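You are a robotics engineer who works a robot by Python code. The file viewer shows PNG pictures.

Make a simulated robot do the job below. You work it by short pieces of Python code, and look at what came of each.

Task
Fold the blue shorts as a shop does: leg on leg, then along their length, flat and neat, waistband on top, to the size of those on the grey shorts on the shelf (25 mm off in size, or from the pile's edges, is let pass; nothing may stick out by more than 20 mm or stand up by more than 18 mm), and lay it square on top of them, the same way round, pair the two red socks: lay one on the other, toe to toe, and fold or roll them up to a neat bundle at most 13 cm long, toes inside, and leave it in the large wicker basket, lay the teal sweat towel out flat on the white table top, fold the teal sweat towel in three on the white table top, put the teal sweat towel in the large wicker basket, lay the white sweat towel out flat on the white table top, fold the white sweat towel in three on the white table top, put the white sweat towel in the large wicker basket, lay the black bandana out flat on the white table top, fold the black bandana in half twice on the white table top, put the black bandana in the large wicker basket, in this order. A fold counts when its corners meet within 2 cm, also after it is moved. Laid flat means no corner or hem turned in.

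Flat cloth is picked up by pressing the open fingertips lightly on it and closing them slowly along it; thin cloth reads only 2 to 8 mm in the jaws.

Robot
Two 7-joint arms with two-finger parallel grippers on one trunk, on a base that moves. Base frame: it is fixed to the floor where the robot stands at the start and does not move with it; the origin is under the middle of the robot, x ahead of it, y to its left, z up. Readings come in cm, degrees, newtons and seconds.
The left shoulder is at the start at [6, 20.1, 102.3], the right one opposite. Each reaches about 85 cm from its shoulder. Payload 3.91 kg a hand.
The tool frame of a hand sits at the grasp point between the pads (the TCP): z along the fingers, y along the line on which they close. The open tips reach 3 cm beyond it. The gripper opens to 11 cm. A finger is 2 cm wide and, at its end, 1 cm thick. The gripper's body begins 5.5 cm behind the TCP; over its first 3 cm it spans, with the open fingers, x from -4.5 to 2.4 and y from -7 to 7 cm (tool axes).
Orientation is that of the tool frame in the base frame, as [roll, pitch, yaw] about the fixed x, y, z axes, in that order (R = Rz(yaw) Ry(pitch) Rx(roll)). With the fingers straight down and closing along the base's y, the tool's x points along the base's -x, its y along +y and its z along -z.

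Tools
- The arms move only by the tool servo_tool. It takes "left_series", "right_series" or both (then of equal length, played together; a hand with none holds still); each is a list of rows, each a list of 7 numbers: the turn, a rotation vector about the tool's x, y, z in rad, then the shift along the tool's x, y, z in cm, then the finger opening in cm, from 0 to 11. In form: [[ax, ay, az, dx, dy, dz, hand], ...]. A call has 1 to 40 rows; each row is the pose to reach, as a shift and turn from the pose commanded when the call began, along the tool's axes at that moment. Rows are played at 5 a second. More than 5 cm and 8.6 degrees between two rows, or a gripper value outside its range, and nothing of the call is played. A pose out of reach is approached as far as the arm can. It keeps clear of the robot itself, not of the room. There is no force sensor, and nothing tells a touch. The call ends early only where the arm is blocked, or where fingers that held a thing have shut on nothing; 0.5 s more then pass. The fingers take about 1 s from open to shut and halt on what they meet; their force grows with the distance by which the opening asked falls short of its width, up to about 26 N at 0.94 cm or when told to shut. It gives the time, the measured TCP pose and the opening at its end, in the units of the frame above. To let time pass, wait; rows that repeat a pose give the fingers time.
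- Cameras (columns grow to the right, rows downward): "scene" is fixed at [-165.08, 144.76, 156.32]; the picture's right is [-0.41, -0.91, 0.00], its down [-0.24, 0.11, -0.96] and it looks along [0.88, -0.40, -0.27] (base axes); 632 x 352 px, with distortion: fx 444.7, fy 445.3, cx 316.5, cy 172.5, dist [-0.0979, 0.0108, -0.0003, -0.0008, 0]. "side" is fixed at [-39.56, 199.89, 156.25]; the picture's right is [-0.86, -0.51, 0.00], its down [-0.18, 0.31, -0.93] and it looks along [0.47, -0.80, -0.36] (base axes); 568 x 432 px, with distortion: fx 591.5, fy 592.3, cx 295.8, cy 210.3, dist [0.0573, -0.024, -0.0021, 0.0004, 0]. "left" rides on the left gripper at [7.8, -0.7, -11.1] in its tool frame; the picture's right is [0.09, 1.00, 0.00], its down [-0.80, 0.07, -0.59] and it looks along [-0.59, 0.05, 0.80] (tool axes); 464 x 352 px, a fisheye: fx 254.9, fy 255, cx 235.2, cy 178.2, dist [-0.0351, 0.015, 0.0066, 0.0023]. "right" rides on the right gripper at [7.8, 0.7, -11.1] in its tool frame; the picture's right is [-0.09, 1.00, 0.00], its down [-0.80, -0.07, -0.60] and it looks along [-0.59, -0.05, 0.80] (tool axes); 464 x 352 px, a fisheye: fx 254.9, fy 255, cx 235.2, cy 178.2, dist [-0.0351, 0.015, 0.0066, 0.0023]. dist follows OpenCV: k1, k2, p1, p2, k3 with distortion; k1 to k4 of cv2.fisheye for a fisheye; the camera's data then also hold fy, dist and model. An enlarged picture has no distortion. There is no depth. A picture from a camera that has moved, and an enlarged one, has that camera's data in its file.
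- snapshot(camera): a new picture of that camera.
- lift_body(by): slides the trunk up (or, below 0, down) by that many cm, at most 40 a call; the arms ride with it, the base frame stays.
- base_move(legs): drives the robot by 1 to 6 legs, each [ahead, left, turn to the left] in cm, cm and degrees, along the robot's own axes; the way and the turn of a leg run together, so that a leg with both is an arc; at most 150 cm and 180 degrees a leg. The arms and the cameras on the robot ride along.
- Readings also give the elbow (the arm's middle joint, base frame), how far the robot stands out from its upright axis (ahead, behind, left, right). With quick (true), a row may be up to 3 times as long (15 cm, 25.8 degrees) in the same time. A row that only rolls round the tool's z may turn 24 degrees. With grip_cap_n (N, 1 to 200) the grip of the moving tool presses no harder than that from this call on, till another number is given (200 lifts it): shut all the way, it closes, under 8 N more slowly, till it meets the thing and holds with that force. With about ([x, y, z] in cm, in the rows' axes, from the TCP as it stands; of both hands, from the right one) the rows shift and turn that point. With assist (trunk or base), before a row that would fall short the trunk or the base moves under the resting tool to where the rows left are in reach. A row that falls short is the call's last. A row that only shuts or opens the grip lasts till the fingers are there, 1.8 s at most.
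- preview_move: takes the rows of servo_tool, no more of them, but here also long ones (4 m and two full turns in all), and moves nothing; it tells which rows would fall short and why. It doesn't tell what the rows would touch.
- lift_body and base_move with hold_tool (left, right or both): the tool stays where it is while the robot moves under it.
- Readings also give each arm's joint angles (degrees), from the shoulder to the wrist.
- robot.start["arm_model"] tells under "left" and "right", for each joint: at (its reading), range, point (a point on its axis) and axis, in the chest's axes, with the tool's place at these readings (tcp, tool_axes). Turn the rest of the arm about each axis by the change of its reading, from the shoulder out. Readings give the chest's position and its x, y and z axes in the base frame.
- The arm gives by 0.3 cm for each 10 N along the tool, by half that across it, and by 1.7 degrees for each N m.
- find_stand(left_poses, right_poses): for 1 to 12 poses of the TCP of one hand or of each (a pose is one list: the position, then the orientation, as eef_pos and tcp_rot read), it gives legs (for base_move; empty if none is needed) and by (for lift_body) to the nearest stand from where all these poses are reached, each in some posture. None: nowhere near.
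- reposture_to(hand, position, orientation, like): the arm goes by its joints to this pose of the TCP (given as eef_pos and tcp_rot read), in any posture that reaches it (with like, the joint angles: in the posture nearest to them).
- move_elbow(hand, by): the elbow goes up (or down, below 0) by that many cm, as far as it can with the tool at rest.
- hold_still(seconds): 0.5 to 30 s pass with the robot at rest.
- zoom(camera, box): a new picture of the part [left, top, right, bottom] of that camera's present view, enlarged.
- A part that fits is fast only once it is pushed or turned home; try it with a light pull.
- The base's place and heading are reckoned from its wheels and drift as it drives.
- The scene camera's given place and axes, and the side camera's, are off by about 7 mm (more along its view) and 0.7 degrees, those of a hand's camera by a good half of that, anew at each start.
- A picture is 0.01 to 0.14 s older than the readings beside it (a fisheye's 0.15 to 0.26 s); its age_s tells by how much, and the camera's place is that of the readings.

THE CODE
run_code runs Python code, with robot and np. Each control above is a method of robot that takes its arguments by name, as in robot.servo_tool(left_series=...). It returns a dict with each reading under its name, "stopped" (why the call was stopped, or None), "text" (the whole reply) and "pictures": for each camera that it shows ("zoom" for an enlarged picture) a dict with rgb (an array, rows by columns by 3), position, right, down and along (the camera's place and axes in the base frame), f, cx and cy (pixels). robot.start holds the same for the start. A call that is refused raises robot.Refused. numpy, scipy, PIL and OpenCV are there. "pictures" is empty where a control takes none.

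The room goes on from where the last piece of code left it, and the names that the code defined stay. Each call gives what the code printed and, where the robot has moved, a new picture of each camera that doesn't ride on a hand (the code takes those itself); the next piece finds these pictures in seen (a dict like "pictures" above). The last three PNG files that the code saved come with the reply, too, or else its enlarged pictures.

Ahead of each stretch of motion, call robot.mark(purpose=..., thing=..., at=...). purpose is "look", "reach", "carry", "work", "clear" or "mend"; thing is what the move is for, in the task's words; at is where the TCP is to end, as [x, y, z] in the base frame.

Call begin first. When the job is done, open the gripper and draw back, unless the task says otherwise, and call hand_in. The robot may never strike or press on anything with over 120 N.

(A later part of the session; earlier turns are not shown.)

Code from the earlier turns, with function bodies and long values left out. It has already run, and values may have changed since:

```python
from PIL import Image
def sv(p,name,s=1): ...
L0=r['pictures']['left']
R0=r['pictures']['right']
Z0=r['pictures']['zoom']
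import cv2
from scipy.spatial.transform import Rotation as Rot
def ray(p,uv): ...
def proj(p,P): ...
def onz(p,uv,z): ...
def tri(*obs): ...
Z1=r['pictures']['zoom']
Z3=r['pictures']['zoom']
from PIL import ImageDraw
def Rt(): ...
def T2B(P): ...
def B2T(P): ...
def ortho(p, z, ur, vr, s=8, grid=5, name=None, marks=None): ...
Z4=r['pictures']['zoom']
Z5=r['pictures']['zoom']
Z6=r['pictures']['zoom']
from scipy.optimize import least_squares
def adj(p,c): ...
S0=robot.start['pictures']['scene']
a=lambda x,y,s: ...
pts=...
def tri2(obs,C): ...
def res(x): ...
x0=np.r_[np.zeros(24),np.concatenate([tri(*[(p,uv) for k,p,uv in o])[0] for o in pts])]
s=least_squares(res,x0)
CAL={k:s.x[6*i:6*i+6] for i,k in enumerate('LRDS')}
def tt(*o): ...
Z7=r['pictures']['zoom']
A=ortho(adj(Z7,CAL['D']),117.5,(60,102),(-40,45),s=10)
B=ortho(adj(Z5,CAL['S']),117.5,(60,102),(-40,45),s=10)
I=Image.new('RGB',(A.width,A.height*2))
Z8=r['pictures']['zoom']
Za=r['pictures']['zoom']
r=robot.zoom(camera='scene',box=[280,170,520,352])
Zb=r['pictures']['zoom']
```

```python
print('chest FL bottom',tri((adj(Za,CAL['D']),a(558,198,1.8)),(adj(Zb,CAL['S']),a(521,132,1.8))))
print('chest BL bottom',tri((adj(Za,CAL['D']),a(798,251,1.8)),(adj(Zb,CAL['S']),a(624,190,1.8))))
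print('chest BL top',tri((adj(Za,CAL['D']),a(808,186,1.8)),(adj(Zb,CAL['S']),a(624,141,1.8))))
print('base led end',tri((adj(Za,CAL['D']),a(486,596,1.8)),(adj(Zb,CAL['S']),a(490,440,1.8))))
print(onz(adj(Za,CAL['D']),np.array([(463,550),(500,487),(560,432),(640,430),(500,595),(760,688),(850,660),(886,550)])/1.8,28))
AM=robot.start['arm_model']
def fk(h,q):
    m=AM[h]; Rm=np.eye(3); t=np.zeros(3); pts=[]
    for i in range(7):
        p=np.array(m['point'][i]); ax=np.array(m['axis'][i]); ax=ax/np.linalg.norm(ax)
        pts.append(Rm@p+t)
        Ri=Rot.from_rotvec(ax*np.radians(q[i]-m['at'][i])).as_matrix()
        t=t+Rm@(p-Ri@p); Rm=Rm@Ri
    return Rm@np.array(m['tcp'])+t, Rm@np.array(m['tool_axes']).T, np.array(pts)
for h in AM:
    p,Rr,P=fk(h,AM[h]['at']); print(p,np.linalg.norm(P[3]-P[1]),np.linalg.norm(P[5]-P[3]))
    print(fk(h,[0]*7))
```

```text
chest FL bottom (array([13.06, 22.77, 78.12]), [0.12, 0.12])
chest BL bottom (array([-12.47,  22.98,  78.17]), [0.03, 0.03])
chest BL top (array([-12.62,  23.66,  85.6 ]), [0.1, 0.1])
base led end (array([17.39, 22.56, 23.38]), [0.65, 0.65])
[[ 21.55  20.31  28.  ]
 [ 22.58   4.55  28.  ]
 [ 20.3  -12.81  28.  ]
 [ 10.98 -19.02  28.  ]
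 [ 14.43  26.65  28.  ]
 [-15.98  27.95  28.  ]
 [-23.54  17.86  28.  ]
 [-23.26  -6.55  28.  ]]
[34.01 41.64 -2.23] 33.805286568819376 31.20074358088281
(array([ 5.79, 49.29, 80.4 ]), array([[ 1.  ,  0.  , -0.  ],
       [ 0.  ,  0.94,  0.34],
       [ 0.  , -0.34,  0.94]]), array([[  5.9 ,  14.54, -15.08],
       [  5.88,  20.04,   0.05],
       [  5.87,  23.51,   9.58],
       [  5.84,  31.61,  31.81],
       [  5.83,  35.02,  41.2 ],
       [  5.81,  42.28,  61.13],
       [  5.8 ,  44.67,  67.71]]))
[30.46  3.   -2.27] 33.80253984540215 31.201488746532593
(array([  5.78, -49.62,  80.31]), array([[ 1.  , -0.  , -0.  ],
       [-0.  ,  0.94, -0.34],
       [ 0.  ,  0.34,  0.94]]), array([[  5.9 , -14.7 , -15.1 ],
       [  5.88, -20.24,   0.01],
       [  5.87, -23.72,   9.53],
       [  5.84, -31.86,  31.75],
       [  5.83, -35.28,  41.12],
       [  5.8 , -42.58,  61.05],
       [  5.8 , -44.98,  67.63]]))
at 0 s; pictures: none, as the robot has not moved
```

```python
from scipy.interpolate import PchipInterpolator
from scipy.spatial.transform import Slerp
ST=dict(robot.start)
OFF=np.zeros(3)   # true table frame = Rz(OFF[2]) * reckoned table frame + OFF[:2]
def Rz(d): return Rot.from_euler('z',d,degrees=True).as_matrix()
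def RK(): return Rz(OFF[2]-20)
def k2t(P): return np.array(P,float)@RK().T+[OFF[0],OFF[1],0]
def t2k(P): return (np.array(P,float)-[OFF[0],OFF[1],0])@RK()
RD=np.diag([-1.,1,-1])
def ori(yaw=0,pitch=0,lean=0,spin=0):
    return Rz(yaw)@Rot.from_euler('x',-lean,degrees=True).as_matrix()@Rot.from_euler('y',-pitch,degrees=True).as_matrix()@Rz(spin)@RD
def meas(h):
    return np.array(ST[h+'_eef_pos'],float),Rot.from_euler('xyz',ST[h+'_tcp_rot'],degrees=True).as_matrix()
CMD={}; WID={'left':11.,'right':11.}
def sync(hs=('left','right')):
    for h in hs: CMD[h]=meas(h)
sync()
def tip(h,m=False):
    p,R=meas(h) if m else CMD[h]
    return k2t(p+3*R[:,2])
def rot(h): return RK()@CMD[h][1]
def upd(r):
    for k,v in r.items():
        if k not in('pictures',): ST[k]=v
    if r.get('stopped'): print('STOPPED:',r['stopped'])
def status():
    b=ST['robot x, y, heading']; print('t',ST['t'],'base',k2t([b[0],b[1],0])[:2],round(b[2]-20+OFF[2],2),'chest z',ST['chest position'][2])
    for h in('left','right'):
        p,R=meas(h); e=np.degrees(Rot.from_matrix(R@CMD[h][1].T).magnitude())
        print(' ',h,'tip',tip(h,True),'dev',tip(h,True)-tip(h),round(e,2),'w',ST[h+'_width'],'elbow',k2t(ST[h+'_elbow']),'q',ST[h+'_joint angles'])
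def W(p=None,R=None,w=None,t=None): return dict(p=p,R=R,w=w,t=t)
def plan(left=None,right=None,v=18,wv=35,lim=(4.8,8.3)):
    hs={h:l for h,l in(('left',left),('right',right)) if l is not None}
    n=len(next(iter(hs.values()))); K={}
    for h,l in hs.items():
        assert len(l)==n
        P=[tip(h)];Rs=[rot(h)];ws=[WID[h]]
        for x in l:
            P.append(P[-1] if x['p'] is None else np.array(x['p'],float)); Rs.append(Rs[-1] if x['R'] is None else x['R']); ws.append(ws[-1] if x['w'] is None else x['w'])
        K[h]=(np.array(P),Rot.from_matrix(np.array(Rs)),np.array(ws,float))
    dt=[]
    for i in range(n):
        d=0.2
        for h,(P,Rs,ws) in K.items():
            d=max(d,np.linalg.norm(P[i+1]-P[i])/v,np.degrees((Rs[i+1]*Rs[i].inv()).magnitude())/wv,hs[h][i]['t'] or 0)
        dt.append(d)
    T=np.r_[0,np.cumsum(dt)]
    N=max(1,int(np.ceil(T[-1]/0.2-1e-6)))
    if N>=4: N+=2
    while True:
        wgt=np.ones(N)
        if N>=6: wgt[0]=wgt[-1]=0.35; wgt[1]=wgt[-2]=0.7
        ts=np.cumsum(wgt)/wgt.sum()*T[-1]; ts[-1]=T[-1]; out={}; ok=True
        for h,(P,Rs,ws) in K.items():
            Pp=PchipInterpolator(T,P)(ts) if n>1 else P[0]+np.outer(ts/T[-1],P[1]-P[0])
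            Rr=Slerp(T,Rs)(np.clip(ts,0,T[-1])).as_matrix(); ww=np.interp(ts,T,ws)
            Rk=RK().T@Rr; pk=t2k(Pp)-3*Rk[:,:,2]
            ap=np.r_[[CMD[h][0]],pk]; aR=Rot.from_matrix(np.r_[[CMD[h][1]],Rk])
            if np.linalg.norm(np.diff(ap,axis=0),axis=1).max()>lim[0] or np.degrees((aR[1:]*aR[:-1].inv()).magnitude()).max()>lim[1]: ok=False
            out[h]=(pk,Rk,ww)
        if ok: return out
        N+=1
def rows(pl,i0,i1):
    kw={}
    for h,(pk,Rk,ww) in pl.items():
        p0,R0=CMD[h]
        kw[h+'_series']=[[*map(float,Rot.from_matrix(R0.T@Rk[i]).as_rotvec()),*map(float,R0.T@(pk[i]-p0)),float(np.clip(ww[i],0,11))] for i in range(i0,i1)]
    return kw
def prev(pl):
    N=len(next(iter(pl.values()))[0]); idx=np.unique(np.linspace(0,N-1,min(N,40)).round().astype(int))
    q={h:tuple(x[idx] for x in v) for h,v in pl.items()}
    return robot.preview_move(**rows(q,0,len(idx)))['text']
LAST=None
def play(pl,check=True,**kw):
    global LAST
    if check:
        t=prev(pl)
        if 'every row is in reach' not in t: print('PREVIEW:',t); raise RuntimeError('preview')
    N=len(next(iter(pl.values()))[0])
    for i0 in range(0,N,40):
        i1=min(N,i0+40)
        r=robot.servo_tool(**rows(pl,i0,i1),**kw); upd(r); LAST=r
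        for h,(pk,Rk,ww) in pl.items(): CMD[h]=(pk[i1-1],Rk[i1-1]); WID[h]=float(ww[i1-1])
        if r.get('stopped'):
            print(r['text']); sync(pl.keys()); raise RuntimeError('stopped')
    return r
def go(left=None,right=None,v=18,wv=35,check=True,**kw): return play(plan(left,right,v,wv),check,**kw)
def mark(purpose,thing,p,R=None):
    q=t2k(np.array(p,float)-(3*R[:,2] if R is not None else np.array([0,0,-3.])))
    robot.mark(purpose=purpose,thing=thing,at=[round(float(x),1) for x in q])
def base_to(u,v,hd=0,**kw):
    b=ST['robot x, y, heading']; g=t2k([u,v,0]); dth=hd+20-OFF[2]-b[2]
    d=(Rz(-b[2])@(g-[b[0],b[1],0]))[:2]; th=np.radians(dth)
    if abs(th)>1e-4:
        V=np.array([[np.sin(th)/th,-(1-np.cos(th))/th],[(1-np.cos(th))/th,np.sin(th)/th]]); d=np.linalg.solve(V,d)
    r=robot.base_move(legs=[[float(d[0]),float(d[1]),float(dth)]],**kw); upd(r); sync(); return r
def cam(h):
    p=dict(robot.snapshot(camera=h)['pictures'][h]); return fixcam(p,h)
HC={}
def fixcam(p,h):
    # returns the camera in the TRUE base frame
    p=dict(p); M=Rt()@RK()
    p['position']=T2B(k2t(p['position']))
    for k in('right','down','along'): p[k]=M@np.array(p[k],float)
    p['raw']={k:p[k].copy() for k in('position','right','down','along')}; p['hand']=h
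    return hcorr(p)
def hcorr(p,c=None):
    c=HC.get(p['hand']) if c is None else c
    if c is None: return p
    q=dict(p); A=np.stack([p['raw'][k] for k in('right','down','along')],1)
    q['position']=p['raw']['position']+A@c[3:6]; A2=A@Rot.from_rotvec(c[:3]).as_matrix()
    q['right'],q['down'],q['along']=A2.T
    return q
def fz(c,box):
    return adj(robot.zoom(camera=c,box=box)['pictures']['zoom'],CAL['D' if c=='side' else 'S'])
L0=fixcam(L0,'left'); R0=fixcam(R0,'right')
mark('reach','blue shorts',[44,-2,80])
r=base_to(8,8,0); print(r['text']); status()
```

```text
t: 1.8
left_eef_pos: [22.11, 61.02, 99.85]
left_tcp_rot: [-179.8, -0.1, -159.5]
left_width: 11.0
left_joint angles: [19.4, 2.9, -7.5, 104.5, -19.3, 64.7, -19.7]
left_elbow: [0.5, 42.7, 133.8]
right_eef_pos: [32.3, 23.62, 99.91]
right_tcp_rot: [-179.8, -0.1, -159.5]
right_width: 11.0
right_joint angles: [-45.3, 25.8, 4.4, 107.5, -16.6, 63.5, 59.1]
right_elbow: [27.2, -3.9, 134.5]
trunk travel left (down, up): [-46.7, 12.3]
robot x, y, heading: [4.95, 9.99, 20.4]
stands out: [39.0, 29.0, 49.0, 30.0]
chest position: [4.7, 10.01, 102.29]
chest axes: [[0.937, 0.3492, -0.0013], [-0.3492, 0.937, -0.0011], [0.0008, 0.0015, 1.0]]
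t 1.8 base [8.07 7.69] 0.4 chest z 102.29
  left tip [41.64 49.77 96.85] dev [0. 0. 0.] 0.0 w 11.0 elbow [ 15.07  39.95 133.8 ] q [19.4, 2.9, -7.5, 104.5, -19.3, 64.7, -19.7]
  right tip [38.43 11.14 96.91] dev [0. 0. 0.] 0.0 w 11.0 elbow [ 24.23 -12.97 134.5 ] q [-45.3, 25.8, 4.4, 107.5, -16.6, 63.5, 59.1]
at 2 s; pictures: scene, side
```

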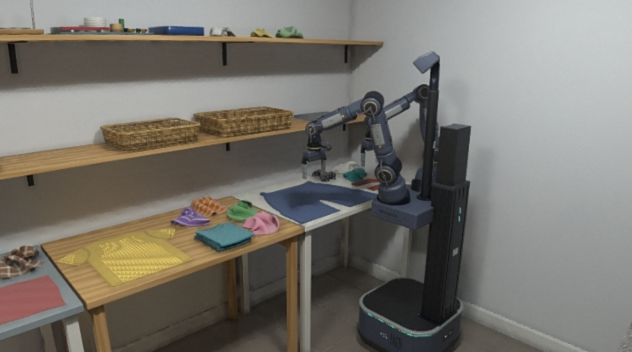

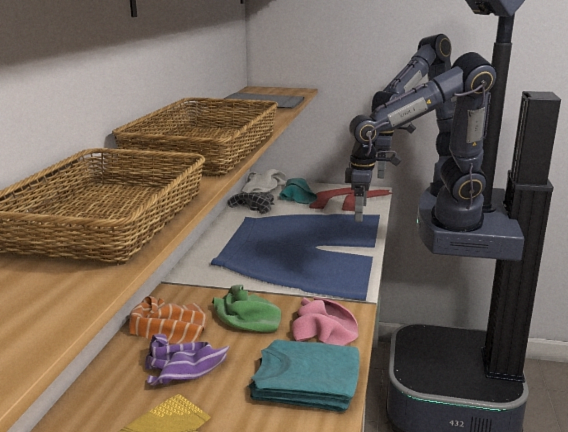

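```python
def chest(base=None,cz=None):
    # chest pose in the table frame
    if base is None:
        return k2t(ST['chest position'])+[0,0,0 if cz is None else cz-ST['chest position'][2]],RK()@np.array(ST['chest axes']).T
    return np.array([base[0],base[1],cz or ST['chest position'][2]],float),Rz(base[2])
def fkJ(h,q):
    m=AM[h]; Rm=np.eye(3); t=np.zeros(3); pts=[];axs=[]
    for i in range(7):
        p=np.array(m['point'][i]); ax=np.array(m['axis'][i]); ax=ax/np.linalg.norm(ax)
        pts.append(Rm@p+t); axs.append(Rm@ax)
        Ri=cv2.Rodrigues(ax*np.radians(q[i]-m['at'][i]))[0]
        t=t+Rm@(p-Ri@p); Rm=Rm@Ri
    x=Rm@np.array(m['tcp'])+t; pts=np.array(pts); axs=np.array(axs)
    return x,Rm@np.array(m['tool_axes']).T,pts,np.r_[np.cross(axs,x-pts).T,20*axs.T]
def ik(h,tp,R,q,ch):
    c,Rc=ch; p=Rc.T@(np.array(tp)-3*R[:,2]-c); R=Rc.T@R; q=np.array(q,float); rg=np.array(AM[h]['range'])
    for _ in range(60):
        x,Rr,pts,J=fkJ(h,q); e=np.r_[p-x,20*Rot.from_matrix(R@Rr.T).as_rotvec()]
        if np.linalg.norm(e)<0.05: break
        dq=np.degrees(J.T@np.linalg.solve(J@J.T+1*np.eye(6),e)); dq*=min(1,10/np.abs(dq).max())
        q=np.clip(q+dq,rg[:,0],rg[:,1])
    return q,np.linalg.norm(e),pts@Rc.T+c
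BOX={'shelf':([67,-36,113.3],[98,250,116.2]),'upper':([67,-36,158.5],[98,250,162]),'table':([35.4,-36,72],[98,250,76.3]),'wall':([97,-99,0],[120,250,250]),'rwall':([-99,-60,0],[120,-36,250]),'basket':([67,38.5,116],[97,84,126])}
def bdist(P,b):
    lo,hi=map(np.array,b); return np.linalg.norm(np.maximum(np.maximum(lo-P,P-hi),0),axis=1)
def spheres(pts,tp,R):
    s=[]
    for f in np.linspace(0,1,7): s.append((*(pts[1]+f*(pts[3]-pts[1])),6.5))
    for f in np.linspace(0,1,8): s.append((*(pts[3]+f*(pts[5]-pts[3])),5.5))
    tcp=np.array(tp)-3*R[:,2]
    for l,r in[((0,0,-15),4.5),((-1,-4.5,-8),3),((-1,4.5,-8),3),((-1,0,-8),3.3),((7.8,0,-12.3),2.6)]: s.append((*(tcp+R@np.array(l)),r))
    return np.array(s)
def emu(pl,base=None,cz=None,q0=None,every=0):
    ch=chest(base,cz); out={}; S={}
    for h,(pk,Rk,ww) in pl.items():
        q=np.array(ST[h+'_joint angles'] if q0 is None else q0[h],float); mn={k:99 for k in BOX}; me=0; S[h]=[]
        for i in range(len(pk)):
            R=RK()@Rk[i]; tp=k2t(pk[i]+3*Rk[i][:,2]); q,e,pts=ik(h,tp,R,q,ch); me=max(me,e)
            s=spheres(pts,tp,R); S[h].append(s)
            for k,b in BOX.items(): mn[k]=min(mn[k],round(float((bdist(s[:,:3],b)-s[:,3]).min()),1))
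            if every and i%every==0: print('  ',i,tp,q.round(0),pts[3].round(0),round(e,1))
        print(h,'rows',len(pk),'q',q.round(0),'elbow',pts[3].round(0),'wrist',pts[5].round(0),'err',round(me,2),{k:v for k,v in mn.items() if v<15}); out[h]=q
    if len(S)==2:
        print('arm-arm',round(min((np.linalg.norm(a_[:,None,:3]-b_[None,:,:3],axis=2)-a_[:,None,3]-b_[None,:,3]).min() for a_,b_ in zip(S['left'],S['right'])),1))
    return out
L1=cam('left'); R1=cam('right')
ortho(L1,76.6,(25,105),(-50,70),name='o1.png'); ortho(R1,76.6,(25,105),(-50,70),name='o2.png')
for sg in(1,-1):
    pl=plan(left=[W([50,32,112],ori(0,25,0,sg*85)),W([63,8,136],ori(0,60,0,sg*180))],right=[W([40,2,92],ori(),7),W([44,-2.5,86],ori(),4)],v=22,wv=40)
    emu(pl); print(prev(pl))
```

```text
left rows 26 q [ -76.   66. -130.   56.   70.   76.  172.] elbow [ 21.   4. 125.] wrist [ 43.   8. 148.] err 5.06 {'upper': 13.0}
right rows 26 q [-25.  28.  -5. 120. -25.  42.  41.] elbow [ 28. -16. 133.] wrist [ 44.  -3. 109.] err 0.02 {'rwall': 12.6}
arm-arm 6.6
every row is in reach
left rows 26 q [ -31.   27.   34.   56.  -73.   78. -132.] elbow [ 27.  31. 133.] wrist [ 43.   8. 148.] err 0.03 {'upper': 13.0}
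right rows 26 q [-25.  28.  -5. 120. -25.  42.  41.] elbow [ 28. -16. 133.] wrist [ 44.  -3. 109.] err 0.02 {'rwall': 12.6}
arm-arm 16.8
left hand would fall short: row 26 (row 26: joint 4 at its end (1 is at the shoulder); short by 1.1 cm and 295.0 degrees; another posture of the arm reaches the last pose; with assist the robot looks for a place from which the rows are in reach)
at 2 s; pictures: scene, side, o1.png, o2.png
```

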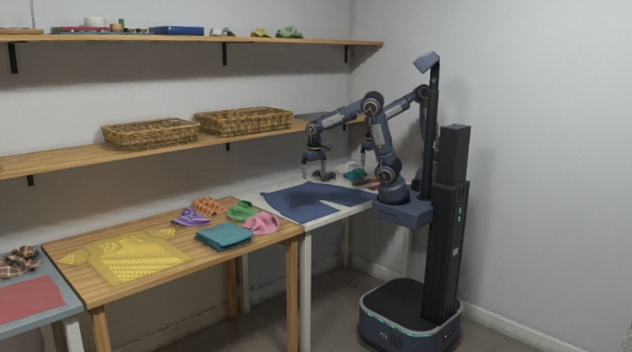

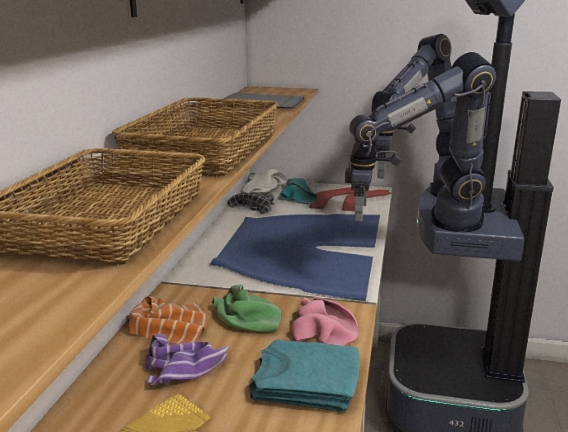

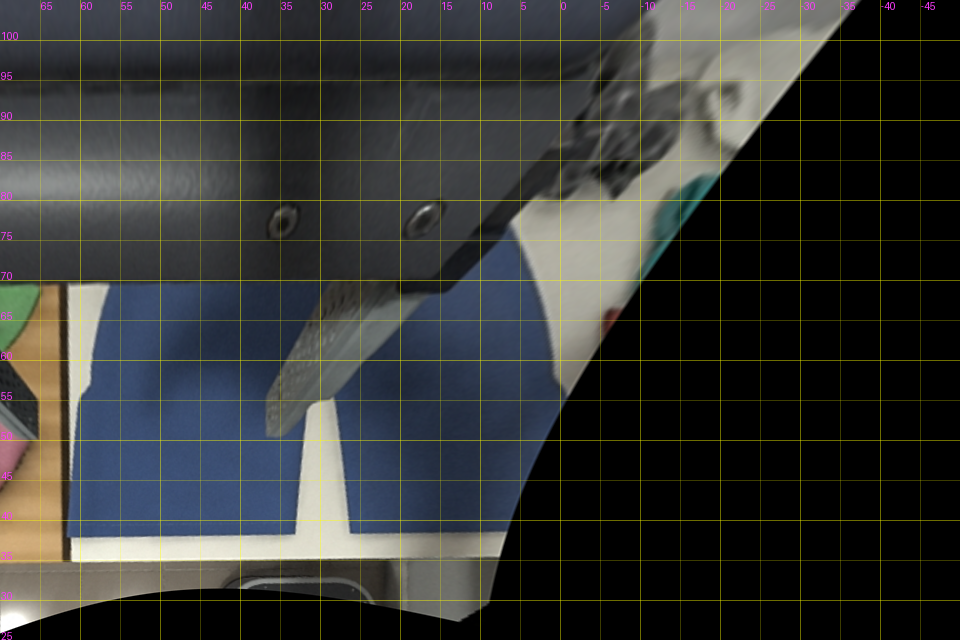

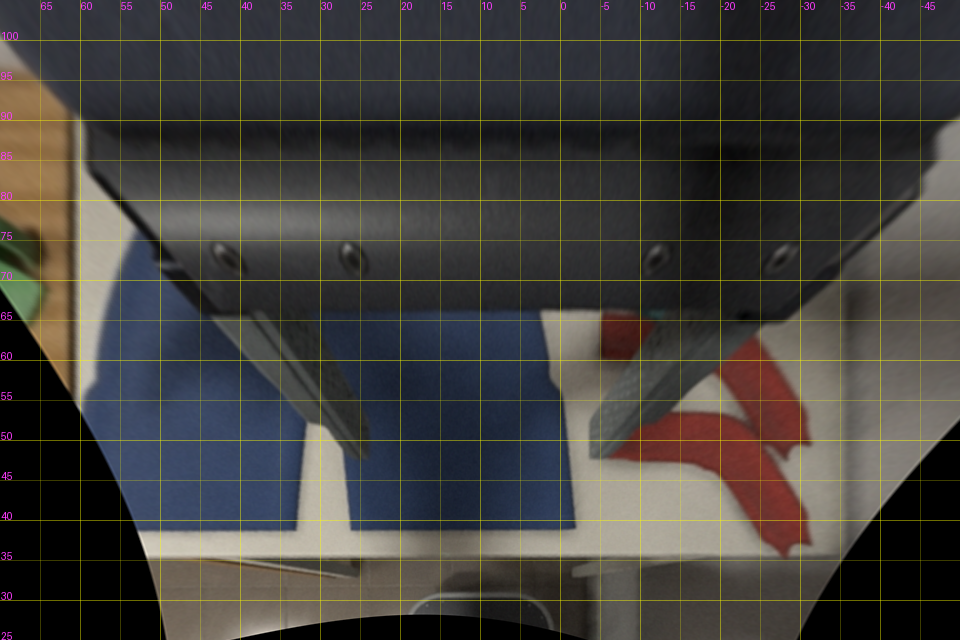

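```python
pl=plan(left=[W([50,30,114],ori(0,28,0,-85)),W([63,6,137],ori(0,60,0,-168))],right=[W([41,3,92],ori(),7),W([44,-2,86],ori(),4)],v=22,wv=40)
emu(pl)
mark('look','grey shorts',[63,6,137],ori(0,60,0,-168))
play(pl); status()
L2=cam('left'); R2=cam('right')
sv(L2,'l.png',2); ortho(L2,117.5,(60,102),(-40,45),s=12,name='o1.png'); sv(R2,'r.png',2)
```

```text
left rows 25 q [ -35.   31.   34.   50.  -75.   81. -121.] elbow [ 28.  28. 133.] wrist [ 43.   6. 149.] err 0.04 {'upper': 12.7}
right rows 25 q [-26.  28.  -5. 120. -25.  42.  42.] elbow [ 28. -16. 133.] wrist [ 44.  -2. 109.] err 0.01 {'rwall': 13.3}
arm-arm 16.5
t 7.9 base [8.07 7.7 ] 0.4 chest z 102.29
  left tip [ 62.91   5.83 137.08] dev [-0.09 -0.17  0.08] 0.08 w 11.0 elbow [ 27.41  28.23 133.1 ] q [-36.7, 30.8, 31.9, 49.5, -74.3, 80.8, -121.3]
  right tip [43.83 -2.08 86.04] dev [-0.17 -0.08  0.04] 0.28 w 4.1 elbow [ 28.1  -16.08 132.8 ] q [-26.0, 27.8, -5.0, 120.5, -24.6, 41.9, 41.5]
at 8 s; pictures: scene, side, l.png, o1.png, r.png
```

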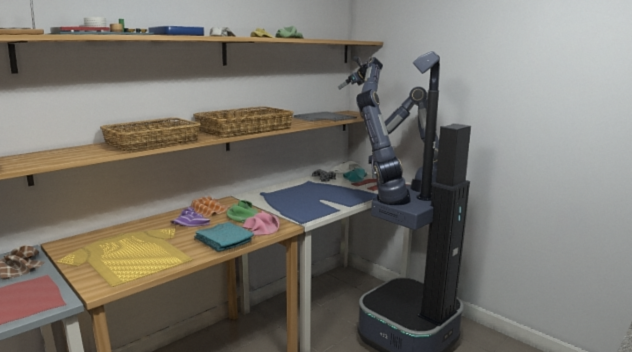

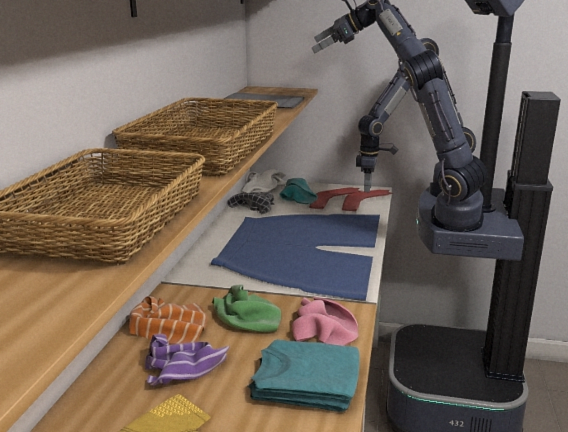

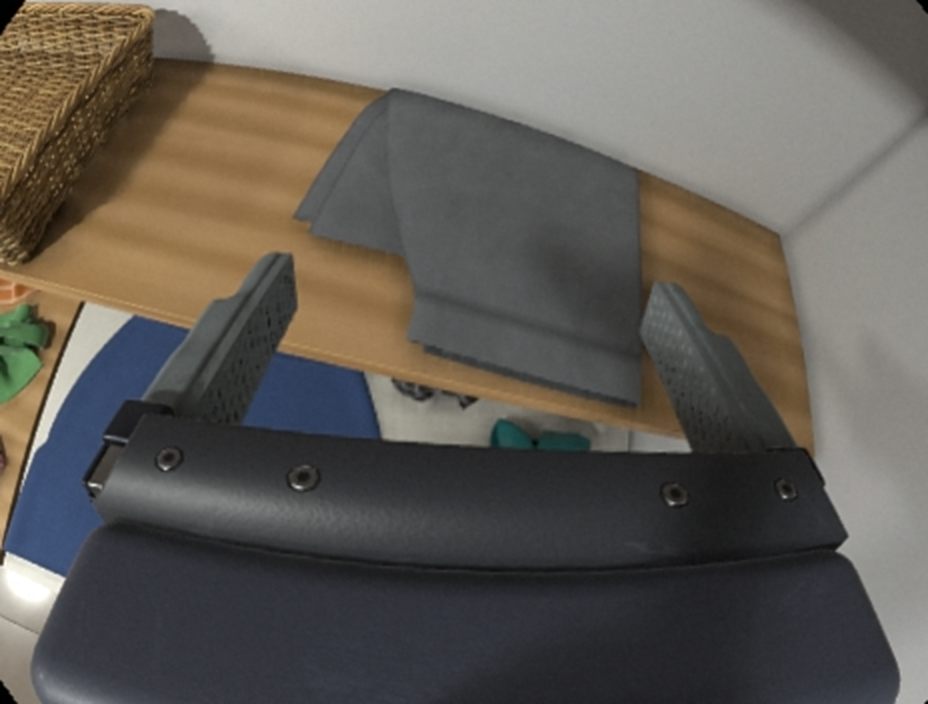

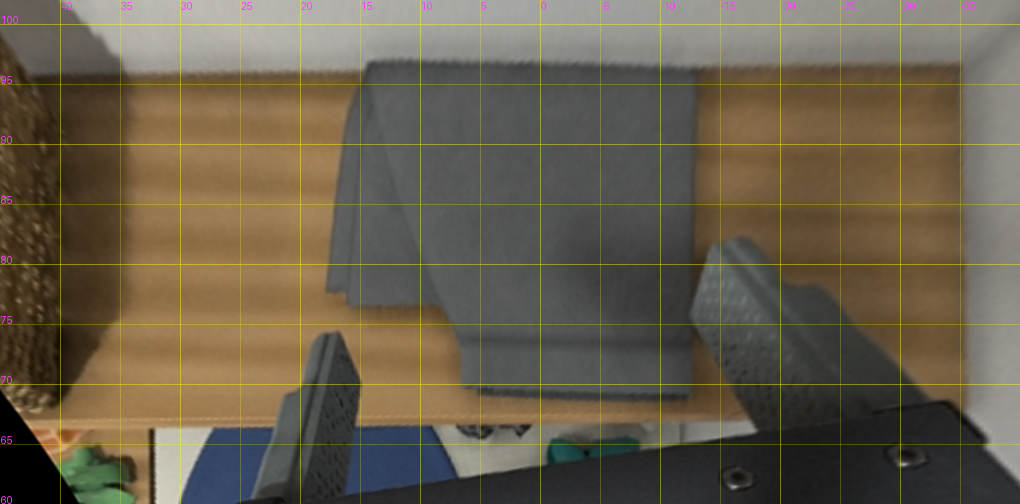

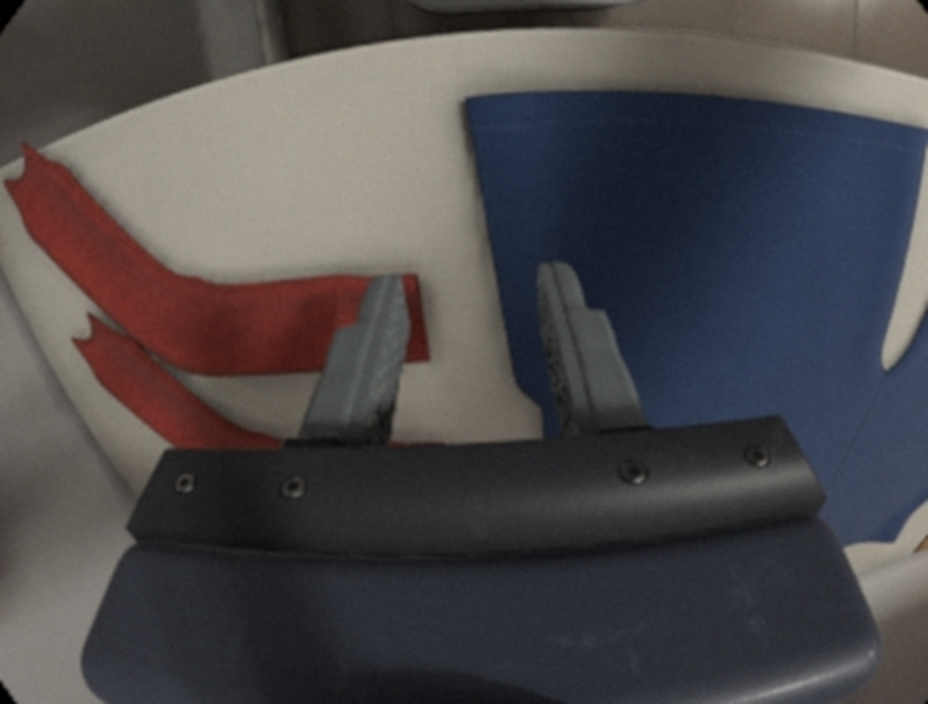

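```python
r=robot.zoom(camera='left',box=[130,30,340,215]); LZ=fixcam(r['pictures']['zoom'],'left'); sv(LZ,'l.png',2)
Z9=fz('scene',[285,100,365,130]); sv(Z9,'z9.png',1.6)
Rg=ori(0,45,0,-180)
pl=plan(left=[W([55,9,122],ori(0,50,0,-172),8),W([56,10,100],Rg,6),W([72,8,86],Rg,4),W([78,7,76.5],Rg,4)],v=22,wv=40)
q=emu(pl,every=3); print(prev(pl))
```

```text
0 [ 62.04   6.32 135.86] [ -35.   28.   32.   55.  -73.   80. -119.] [ 27.  30. 133.] 0.0
   3 [ 55.97   8.42 126.67] [ -27.   16.   34.   82.  -65.   75. -109.] [ 22.  35. 134.] 0.0
   6 [ 55.1    9.47 115.16] [ -22.   15.   32.  101.  -65.   63. -101.] [ 21.  36. 134.] 0.0
   9 [ 55.73   9.97 102.86] [-20.  22.  27. 115. -80.  52. -87.] [ 26.  35. 133.] 0.0
   12 [60.68  9.48 94.14] [-18.  37.  20. 112. -97.  46. -76.] [ 33.  31. 130.] 0.0
   15 [71.45  8.08 86.62] [ -14.   56.   15.   91. -104.   40.  -79.] [ 41.  28. 123.] 0.0
   18 [77.35  7.12 77.75] [ -12.   72.   13.   74. -108.   36.  -80.] [ 45.  25. 115.] 0.0
left rows 20 q [ -12.   74.   12.   71. -109.   35.  -80.] elbow [ 45.  25. 113.] wrist [61.  7. 93.] err 0.03 {'shelf': 6.1, 'upper': 13.8, 'table': 4.0}
every row is in reach
at 8 s; pictures: scene, side, l.png, z9.png
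```

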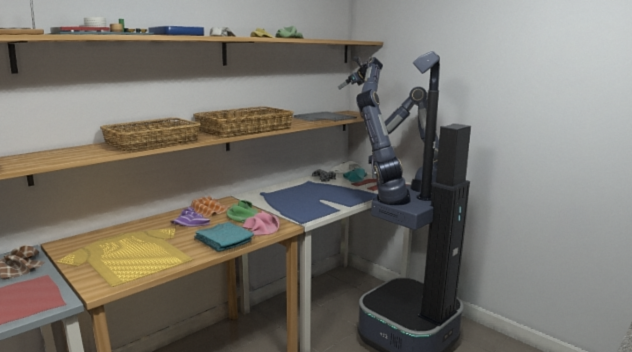

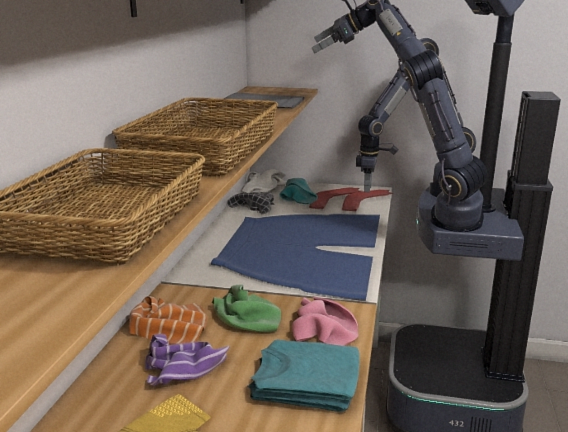

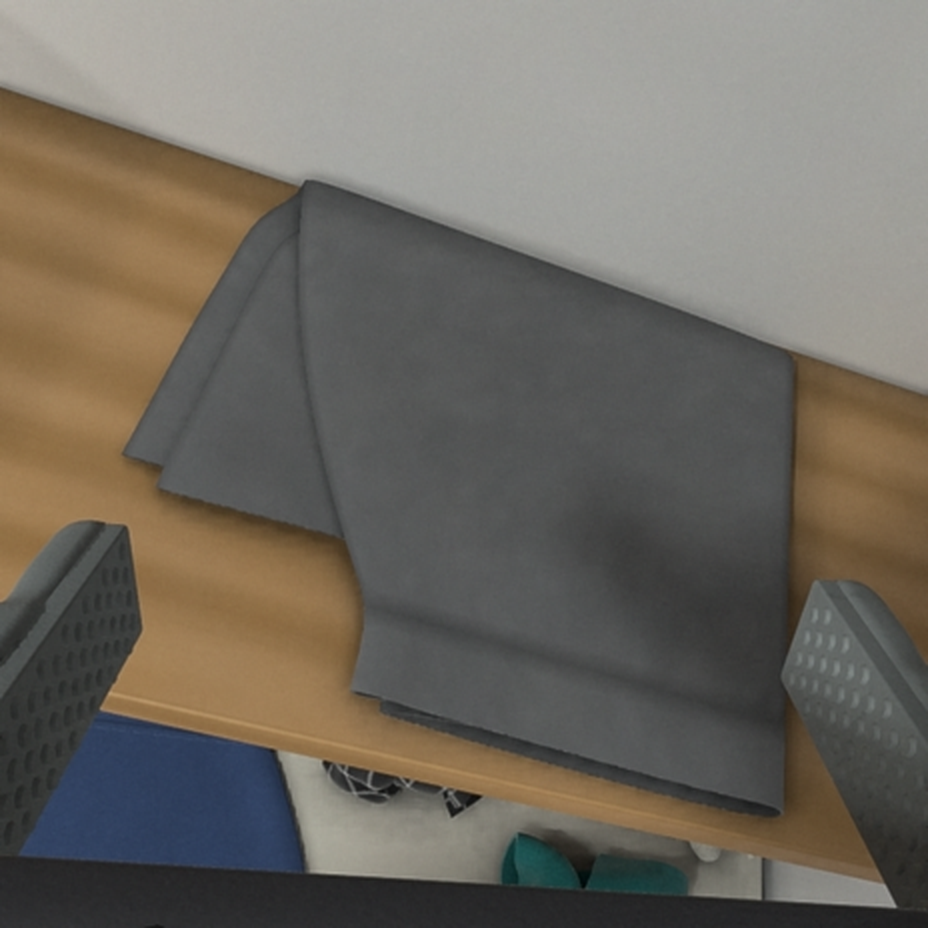

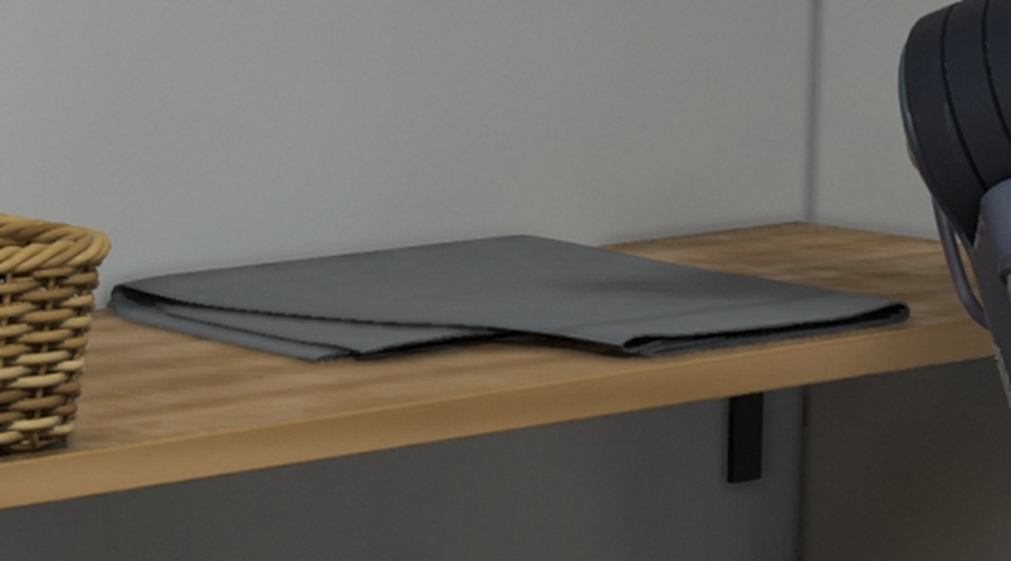

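```python
pl=plan(left=[W([55,9,122],ori(0,50,0,-172),8),W([57,10,101],Rg,6),W([73,8,85],Rg,4)],v=22,wv=40)
mark('reach','blue shorts',[78,7,76.5],Rg)
play(pl); status()
L3=cam('left'); sv(L3,'l.png',2)
ortho(L3,76.7,(55,100),(-20,55),s=12,name='o1.png')
ortho(R2,76.7,(30,65),(-35,35),s=13,name='o2.png')
```

```text
t 11.8 base [8.07 7.7 ] 0.4 chest z 102.33
  left tip [72.83  7.97 85.03] dev [-0.17 -0.03  0.03] 0.3 w 4.1 elbow [ 41.56  27.65 121.3 ] q [-13.9, 58.6, 15.1, 87.6, -104.1, 39.9, -80.3]
  right tip [43.88 -2.05 86.05] dev [-0.12 -0.05  0.05] 0.36 w 4.1 elbow [ 28.1  -16.08 132.8 ] q [-26.0, 27.8, -5.0, 120.5, -24.6, 41.9, 41.5]
at 12 s; pictures: scene, side, l.png, o1.png, o2.png
```

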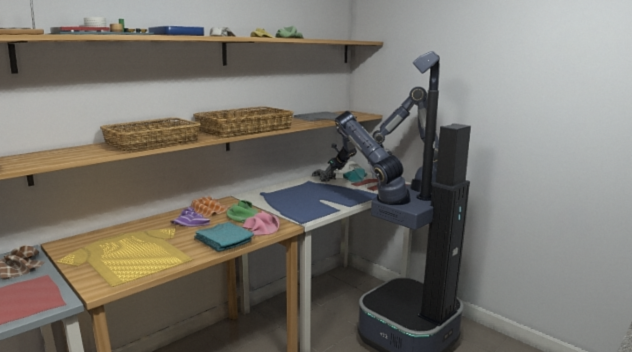

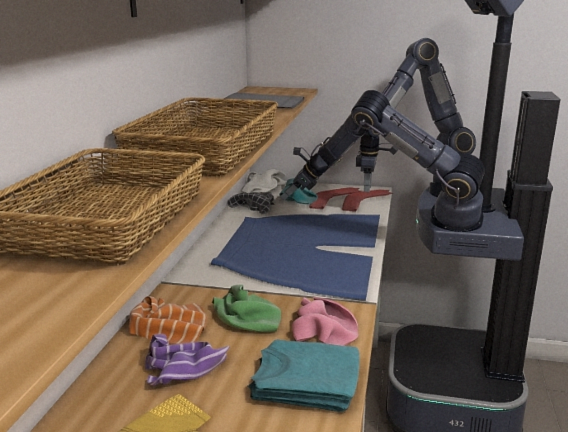

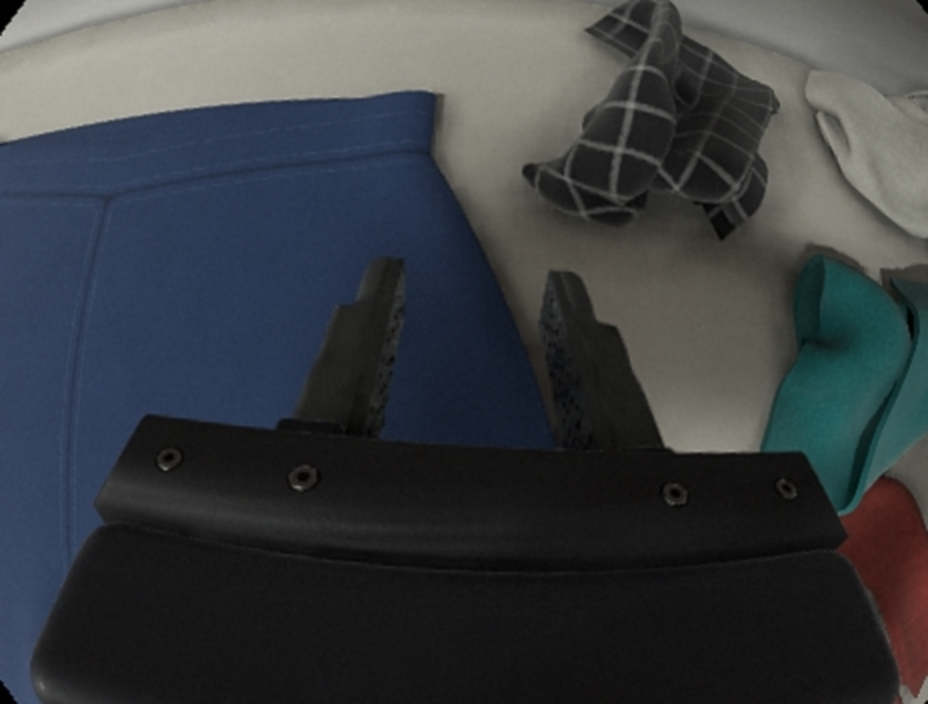

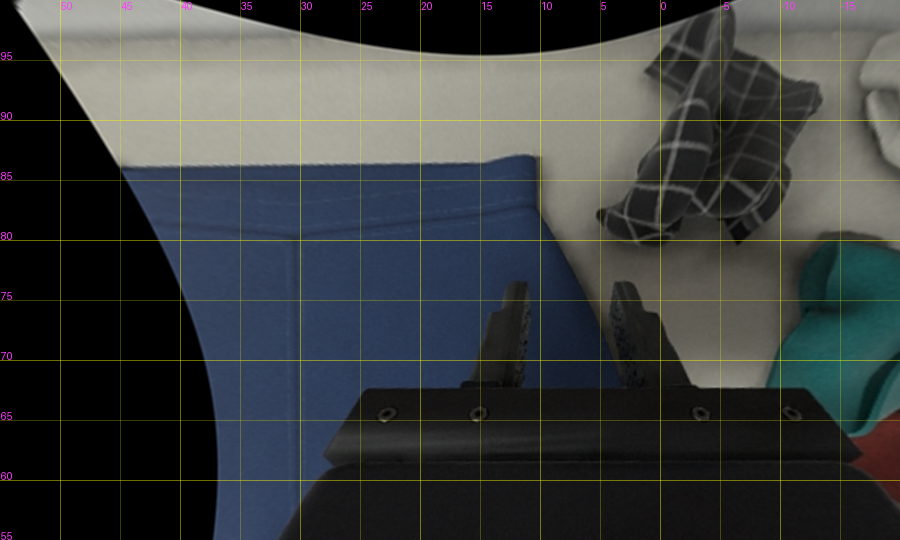

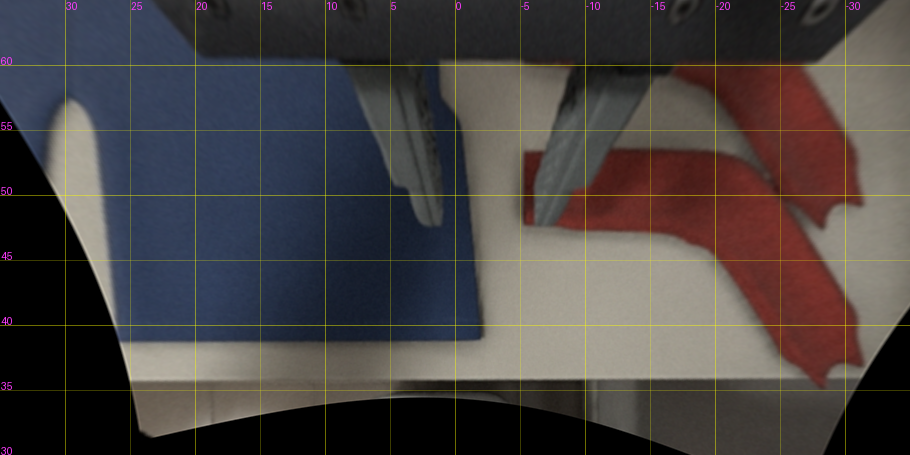

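```python
def overlay(p,P,name=None,s=2,box=None,lab=False):
    I=Image.fromarray(p['rgb']); q=proj(p,P)+0.5
    if box is not None: I=I.crop(box); q=q-box[:2]
    I=I.resize((int(I.width*s),int(I.height*s)),Image.BICUBIC); d=ImageDraw.Draw(I)
    for i,(x,y) in enumerate(q*s):
        d.ellipse([x-2.5,y-2.5,x+2.5,y+2.5],outline=(255,255,0))
        if lab: d.text((x+4,y-4),str(i),fill=(255,0,255))
    if name: I.save(name)
    return I
def fing(h):
    p,R=meas(h); w=ST[h+'_width']/2
    return T2B(k2t(np.array([p+R@np.array([x,y,3]) for y in(-w,w) for x in(-1,1)])))
R3=cam('right')
def bright(p,g=0.6):
    q=dict(p); q['rgb']=(255*(p['rgb']/255.)**g).astype(np.uint8); return q
A=overlay(bright(L3),fing('left'),s=6,box=[160,115,320,185]); B=overlay(bright(R3),fing('right'),s=6,box=[160,115,320,185])
def stack(ims,name,hor=False):
    I=Image.new('RGB',(sum(i.width for i in ims),max(i.height for i in ims)) if hor else (max(i.width for i in ims),sum(i.height for i in ims))); o=0
    for i in ims: I.paste(i,(o,0) if hor else (0,o)); o+=i.width if hor else i.height
    I.save(name)
stack([A,B],'o1.png')
print(proj(L3,fing('left')),proj(R3,fing('right')))
F={'crotch':[57.6,29.4,76.6],'hRo':[38.8,-2.1,76.7],'hRi':[38.7,26,76.6],'hLi':[38.6,33,76.6],'hLo':[38.2,61,76.8],'tFL':[35.3,61.2,76.3],'s1a':[47.8,-5.5,77],'s1b':[53.3,-5.5,77],'t1a':[35.3,-28.3,76.7],'t1b':[37,-31.4,76.7],'t2a':[47.5,-28.3,76.7],'t2b':[49.2,-31.4,76.7]}
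stack([overlay(p,T2B(list(F.values())),s=2,lab=True).crop((0,0,928,460)) for p in(L1,R1)],'o2.png')
```

```text
[[203.26 155.27]
 [204.04 127.75]
 [265.24 159.89]
 [269.96 133.01]] [[206.13 160.71]
 [201.39 133.81]
 [268.22 156.04]
 [267.47 128.5 ]]
at 12 s; pictures: o1.png, o2.png
```

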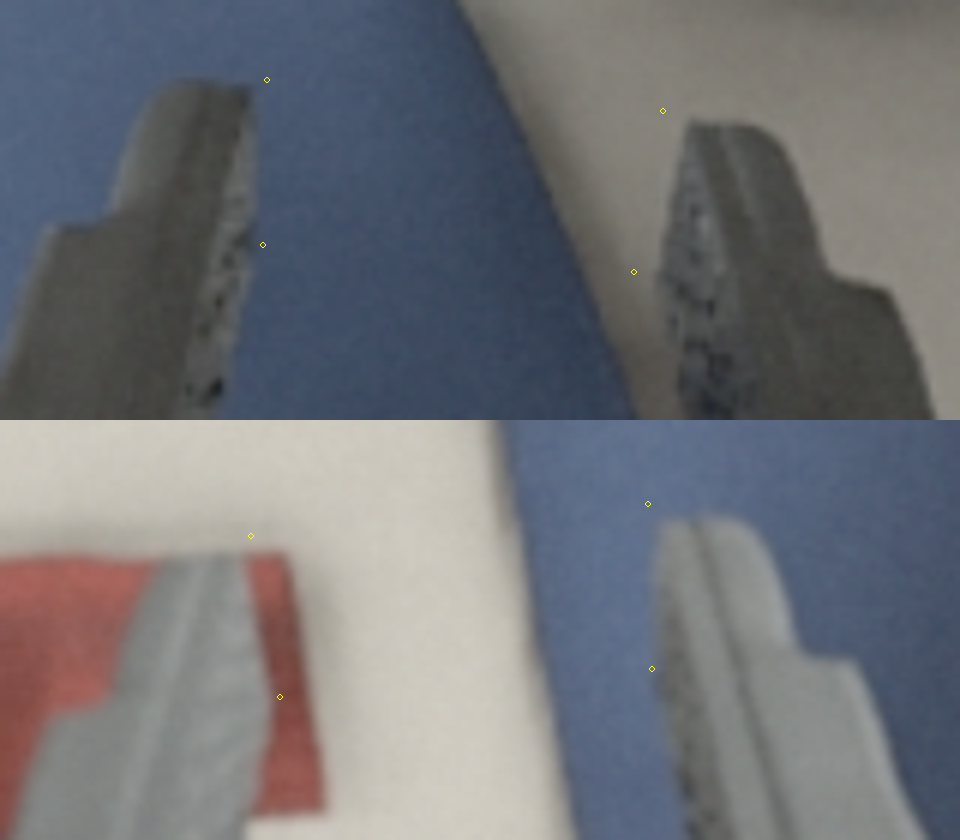

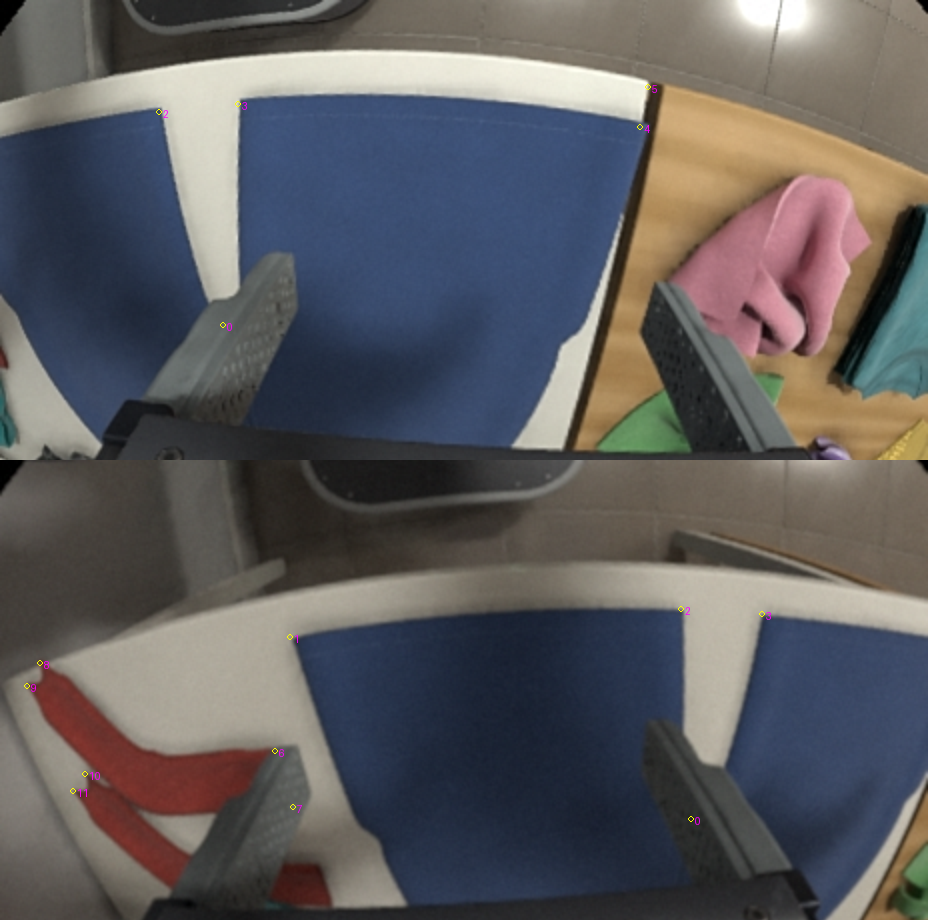

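```python
b2=lambda x,y,s=2:((x+.5)/s-.5,(y+.5)/s-.5)
OBS={
'crotch':[('L0',b2(532,281)),('R0',b2(904,298)),('R2',b2(886,370)),('Z0',(324,248)),('Z3',b2(498,276,1.5))],
'hRo':[('L0',b2(100,191)),('R0',b2(589,232)),('R1',b2(296,176)),('R2',b2(466,99)),('Z0',(488,165)),('Z3',b2(808,251,1.5))],
'hRi':[('L0',b2(417,48)),('R0',b2(880,132)),('L1',b2(162,109)),('R1',b2(682,148)),('Z0',(475,249)),('Z3',b2(648,309,1.5))],
'hLi':[('L0',b2(521,21)),('L1',b2(241,98)),('R1',b2(762,154)),('Z0',(471,272)),('Z3',b2(601,325,1.5))],
'hLo':[('L1',b2(645,123)),('Z0',(452,381))],
'tFL':[('L1',b2(651,82)),('Z0',(484,393)),('Z3',b2(424,407,1.5))],
'tBL':[('Z4',b2(530,721,1.75)),('Z3',b2(54,256,1.5))],
's1a':[('R0',b2(582,339)),('R2',b2(417,275)),('L0',b2(122,290))],
's1b':[('R0',b2(598,385)),('R2',b2(430,360)),('L0',b2(149,335))],
't1a':[('R1',b2(46,200)),('R2',b2(25,143)),('Z0',(523,110))],
'wR':[('L3',b2(434,93)),('Z0',(143,170)),('Z3',b2(443,180,1.5))],
'wC':[('L3',b2(107,200)),('Z0',(152,232)),('Z3',b2(364,228,1.5))],
'gWL':[('LZ',b2(352,691)),('Z9',b2(622,348,1.6)),('Z7',b2(790,472,1.8))],
'gWR':[('LZ',b2(783,810)),('Z9',b2(906,306,1.6)),('Z7',b2(932,352,1.8))],
'gH1':[('LZ',b2(122,454)),('Z9',b2(316,360,1.6))],
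'gH2':[('LZ',b2(159,488)),('Z9',b2(358,353,1.6))],
'gBL':[('LZ',b2(305,181)),('Z9',b2(117,285,1.6))],
'gBR':[('LZ',b2(794,357)),('Z9',b2(523,235,1.6)),('Z7',b2(160,305,1.8))],
'sBR':[('L2',b2(779,234)),('Z9',b2(800,222,1.6)),('Z7',b2(283,233,1.8))],
}
Z9r=robot.zoom(camera='scene',box=[285,100,365,130])['pictures']['zoom']
PIC=dict(L0=L0,R0=R0,L1=L1,R1=R1,R2=R2,L2=L2,L3=L3,LZ=LZ,Z0=Z0,Z3=Z3,Z4=Z4,Z7=Z7,Z9=Z9r)
FIX=dict(Z0='D',Z4='D',Z7='D',Z3='S',Z9='S')
def toolcam(h):
    p=cam(h); P,R=meas(h); A=Rt()@RK()@R; o=T2B(k2t(P)); q=dict(p)
    q['raw']={k:A.T@p['raw'][k] for k in('right','down','along')}; q['raw']['position']=A.T@(p['raw']['position']-o); return q
TC={h:toolcam(h) for h in('left','right')}
f6=lambda x,y:(160+(x+.5)/6-.5,115+(y+.5)/6-.5)
FO=[('left',4.1,-1,1,f6(247,86)),('left',4.1,1,1,f6(692,120)),('right',4.1,-1,1,f6(243,133)),('right',4.1,1,1,f6(662,100)),
('left',11,-1,1,b2(293,254)),('left',11,1,1,b2(657,282)),('left',11,-1,-1,b2(297,302)),('left',11,1,-1,b2(641,329)),
('right',11,-1,1,b2(298,286)),('right',11,1,1,b2(648,260)),('right',11,-1,-1,b2(310,333)),('right',11,1,-1,b2(641,308))]
def drift(p,d):
    q=dict(p); Rr=Rz(d[2]); c=T2B([8,8,0])
    for k in('right','down','along'): q[k]=Rr@p[k]
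    q['position']=Rr@(p['position']-c)+c+T2B([d[0],d[1],0]); return q
def getp(n,x):
    if n in FIX: return adj(PIC[n],x[12:18] if FIX[n]=='D' else x[18:24])
    p=hcorr(PIC[n],x[0:6] if n[0]=='L' else x[6:12])
    return p if n[1]=='0' else drift(p,x[24:27])
names=list(OBS)
def res(x):
    r=[]
    for i in range(4):
        f=0.6 if i<2 else 1
        r+=list(x[6*i:6*i+3]/np.radians(0.45*f))+list(x[6*i+3:6*i+6]/(np.array([.45,.45,.9])*f if i<2 else 0.7))
    r+=list(x[24:27]/[.4,.4,.4])+[x[27]/.15,x[28]/.08,x[29]/.08]
    P={n:getp(n,x) for n in PIC}
    for j,nm in enumerate(names):
        X=x[30+3*j:33+3*j]
        for n,uv in OBS[nm]:
            sg=1.6 if n in FIX else (1.5 if n=='LZ' else 0.7)
            if n in('Z9','Z7'): sg=3
            r+=list((proj(P[n],X)[0]-uv)/sg)
    for h,w,sy,sx,uv in FO:
        r+=list((proj(hcorr(TC[h],x[0:6] if h=='left' else x[6:12]),[sx*(1+x[28]),sy*(w/2+x[27]),3+x[29]])[0]-uv)/0.7)
    z=dict(zip(names,x[32::3])); r+=[(z['crotch']-z['hRi'])/.15,(z['hLi']-z['hRi'])/.1,(z['tFL']-z['tBL'])/.1,(z['hRi']-z['tFL']-.3)/.2]
    return np.array(r)
x0=np.r_[np.zeros(30),np.concatenate([tri(*[(PIC[n],uv) for n,uv in OBS[nm]])[0] for nm in names])]
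s=least_squares(res,x0,loss='soft_l1',x_scale='jac'); x=s.x
for i,k in enumerate('LRDS'): print(k,np.degrees(x[6*i:6*i+3]),x[6*i+3:6*i+6])
print('drift',x[24:27],'fing',x[27:30],s.cost,len(s.fun))
PT=dict(zip(names,B2T(x[30:].reshape(-1,3))))
for k,v in PT.items(): print(k,v)
```

```text
L [-0.23 -0.21  0.01] [-0.02 -0.15  0.64]
R [ 0.11 -0.1  -0.25] [ 0.03 -0.07 -0.04]
D [-0.06  0.04  0.27] [-0.02  0.24  0.19]
S [-0.4   0.22  0.14] [-0.3   0.23 -0.3 ]
drift [ 0.18 -0.18 -0.51] fing [ 0.15 -0.1  -0.04] 23.499758829362953 182
crotch [57.86 29.21 76.19]
hRo [38.97 -2.34 76.51]
hRi [39.   25.83 76.16]
hLi [38.95 32.75 76.16]
hLo [38.95 60.67 76.64]
tFL [35.91 60.86 75.85]
tBL [97.51 60.79 75.86]
s1a [47.89 -5.82 76.5 ]
s1b [53.28 -5.88 76.58]
t1a [ 35.05 -29.31  75.97]
wR [86.79  9.66 76.78]
wC [80.34 29.31 76.53]
gWL [ 70.32   5.73 116.4 ]
gWR [ 69.51 -13.58 116.54]
gH1 [ 78.68  17.24 116.08]
gH2 [ 77.51  15.4  116.2 ]
gBL [ 96.6   13.37 117.16]
gBR [ 95.56 -13.82 117.22]
sBR [ 97.79 -37.32 115.67]
at 12 s; pictures: 038_zoom.png
```

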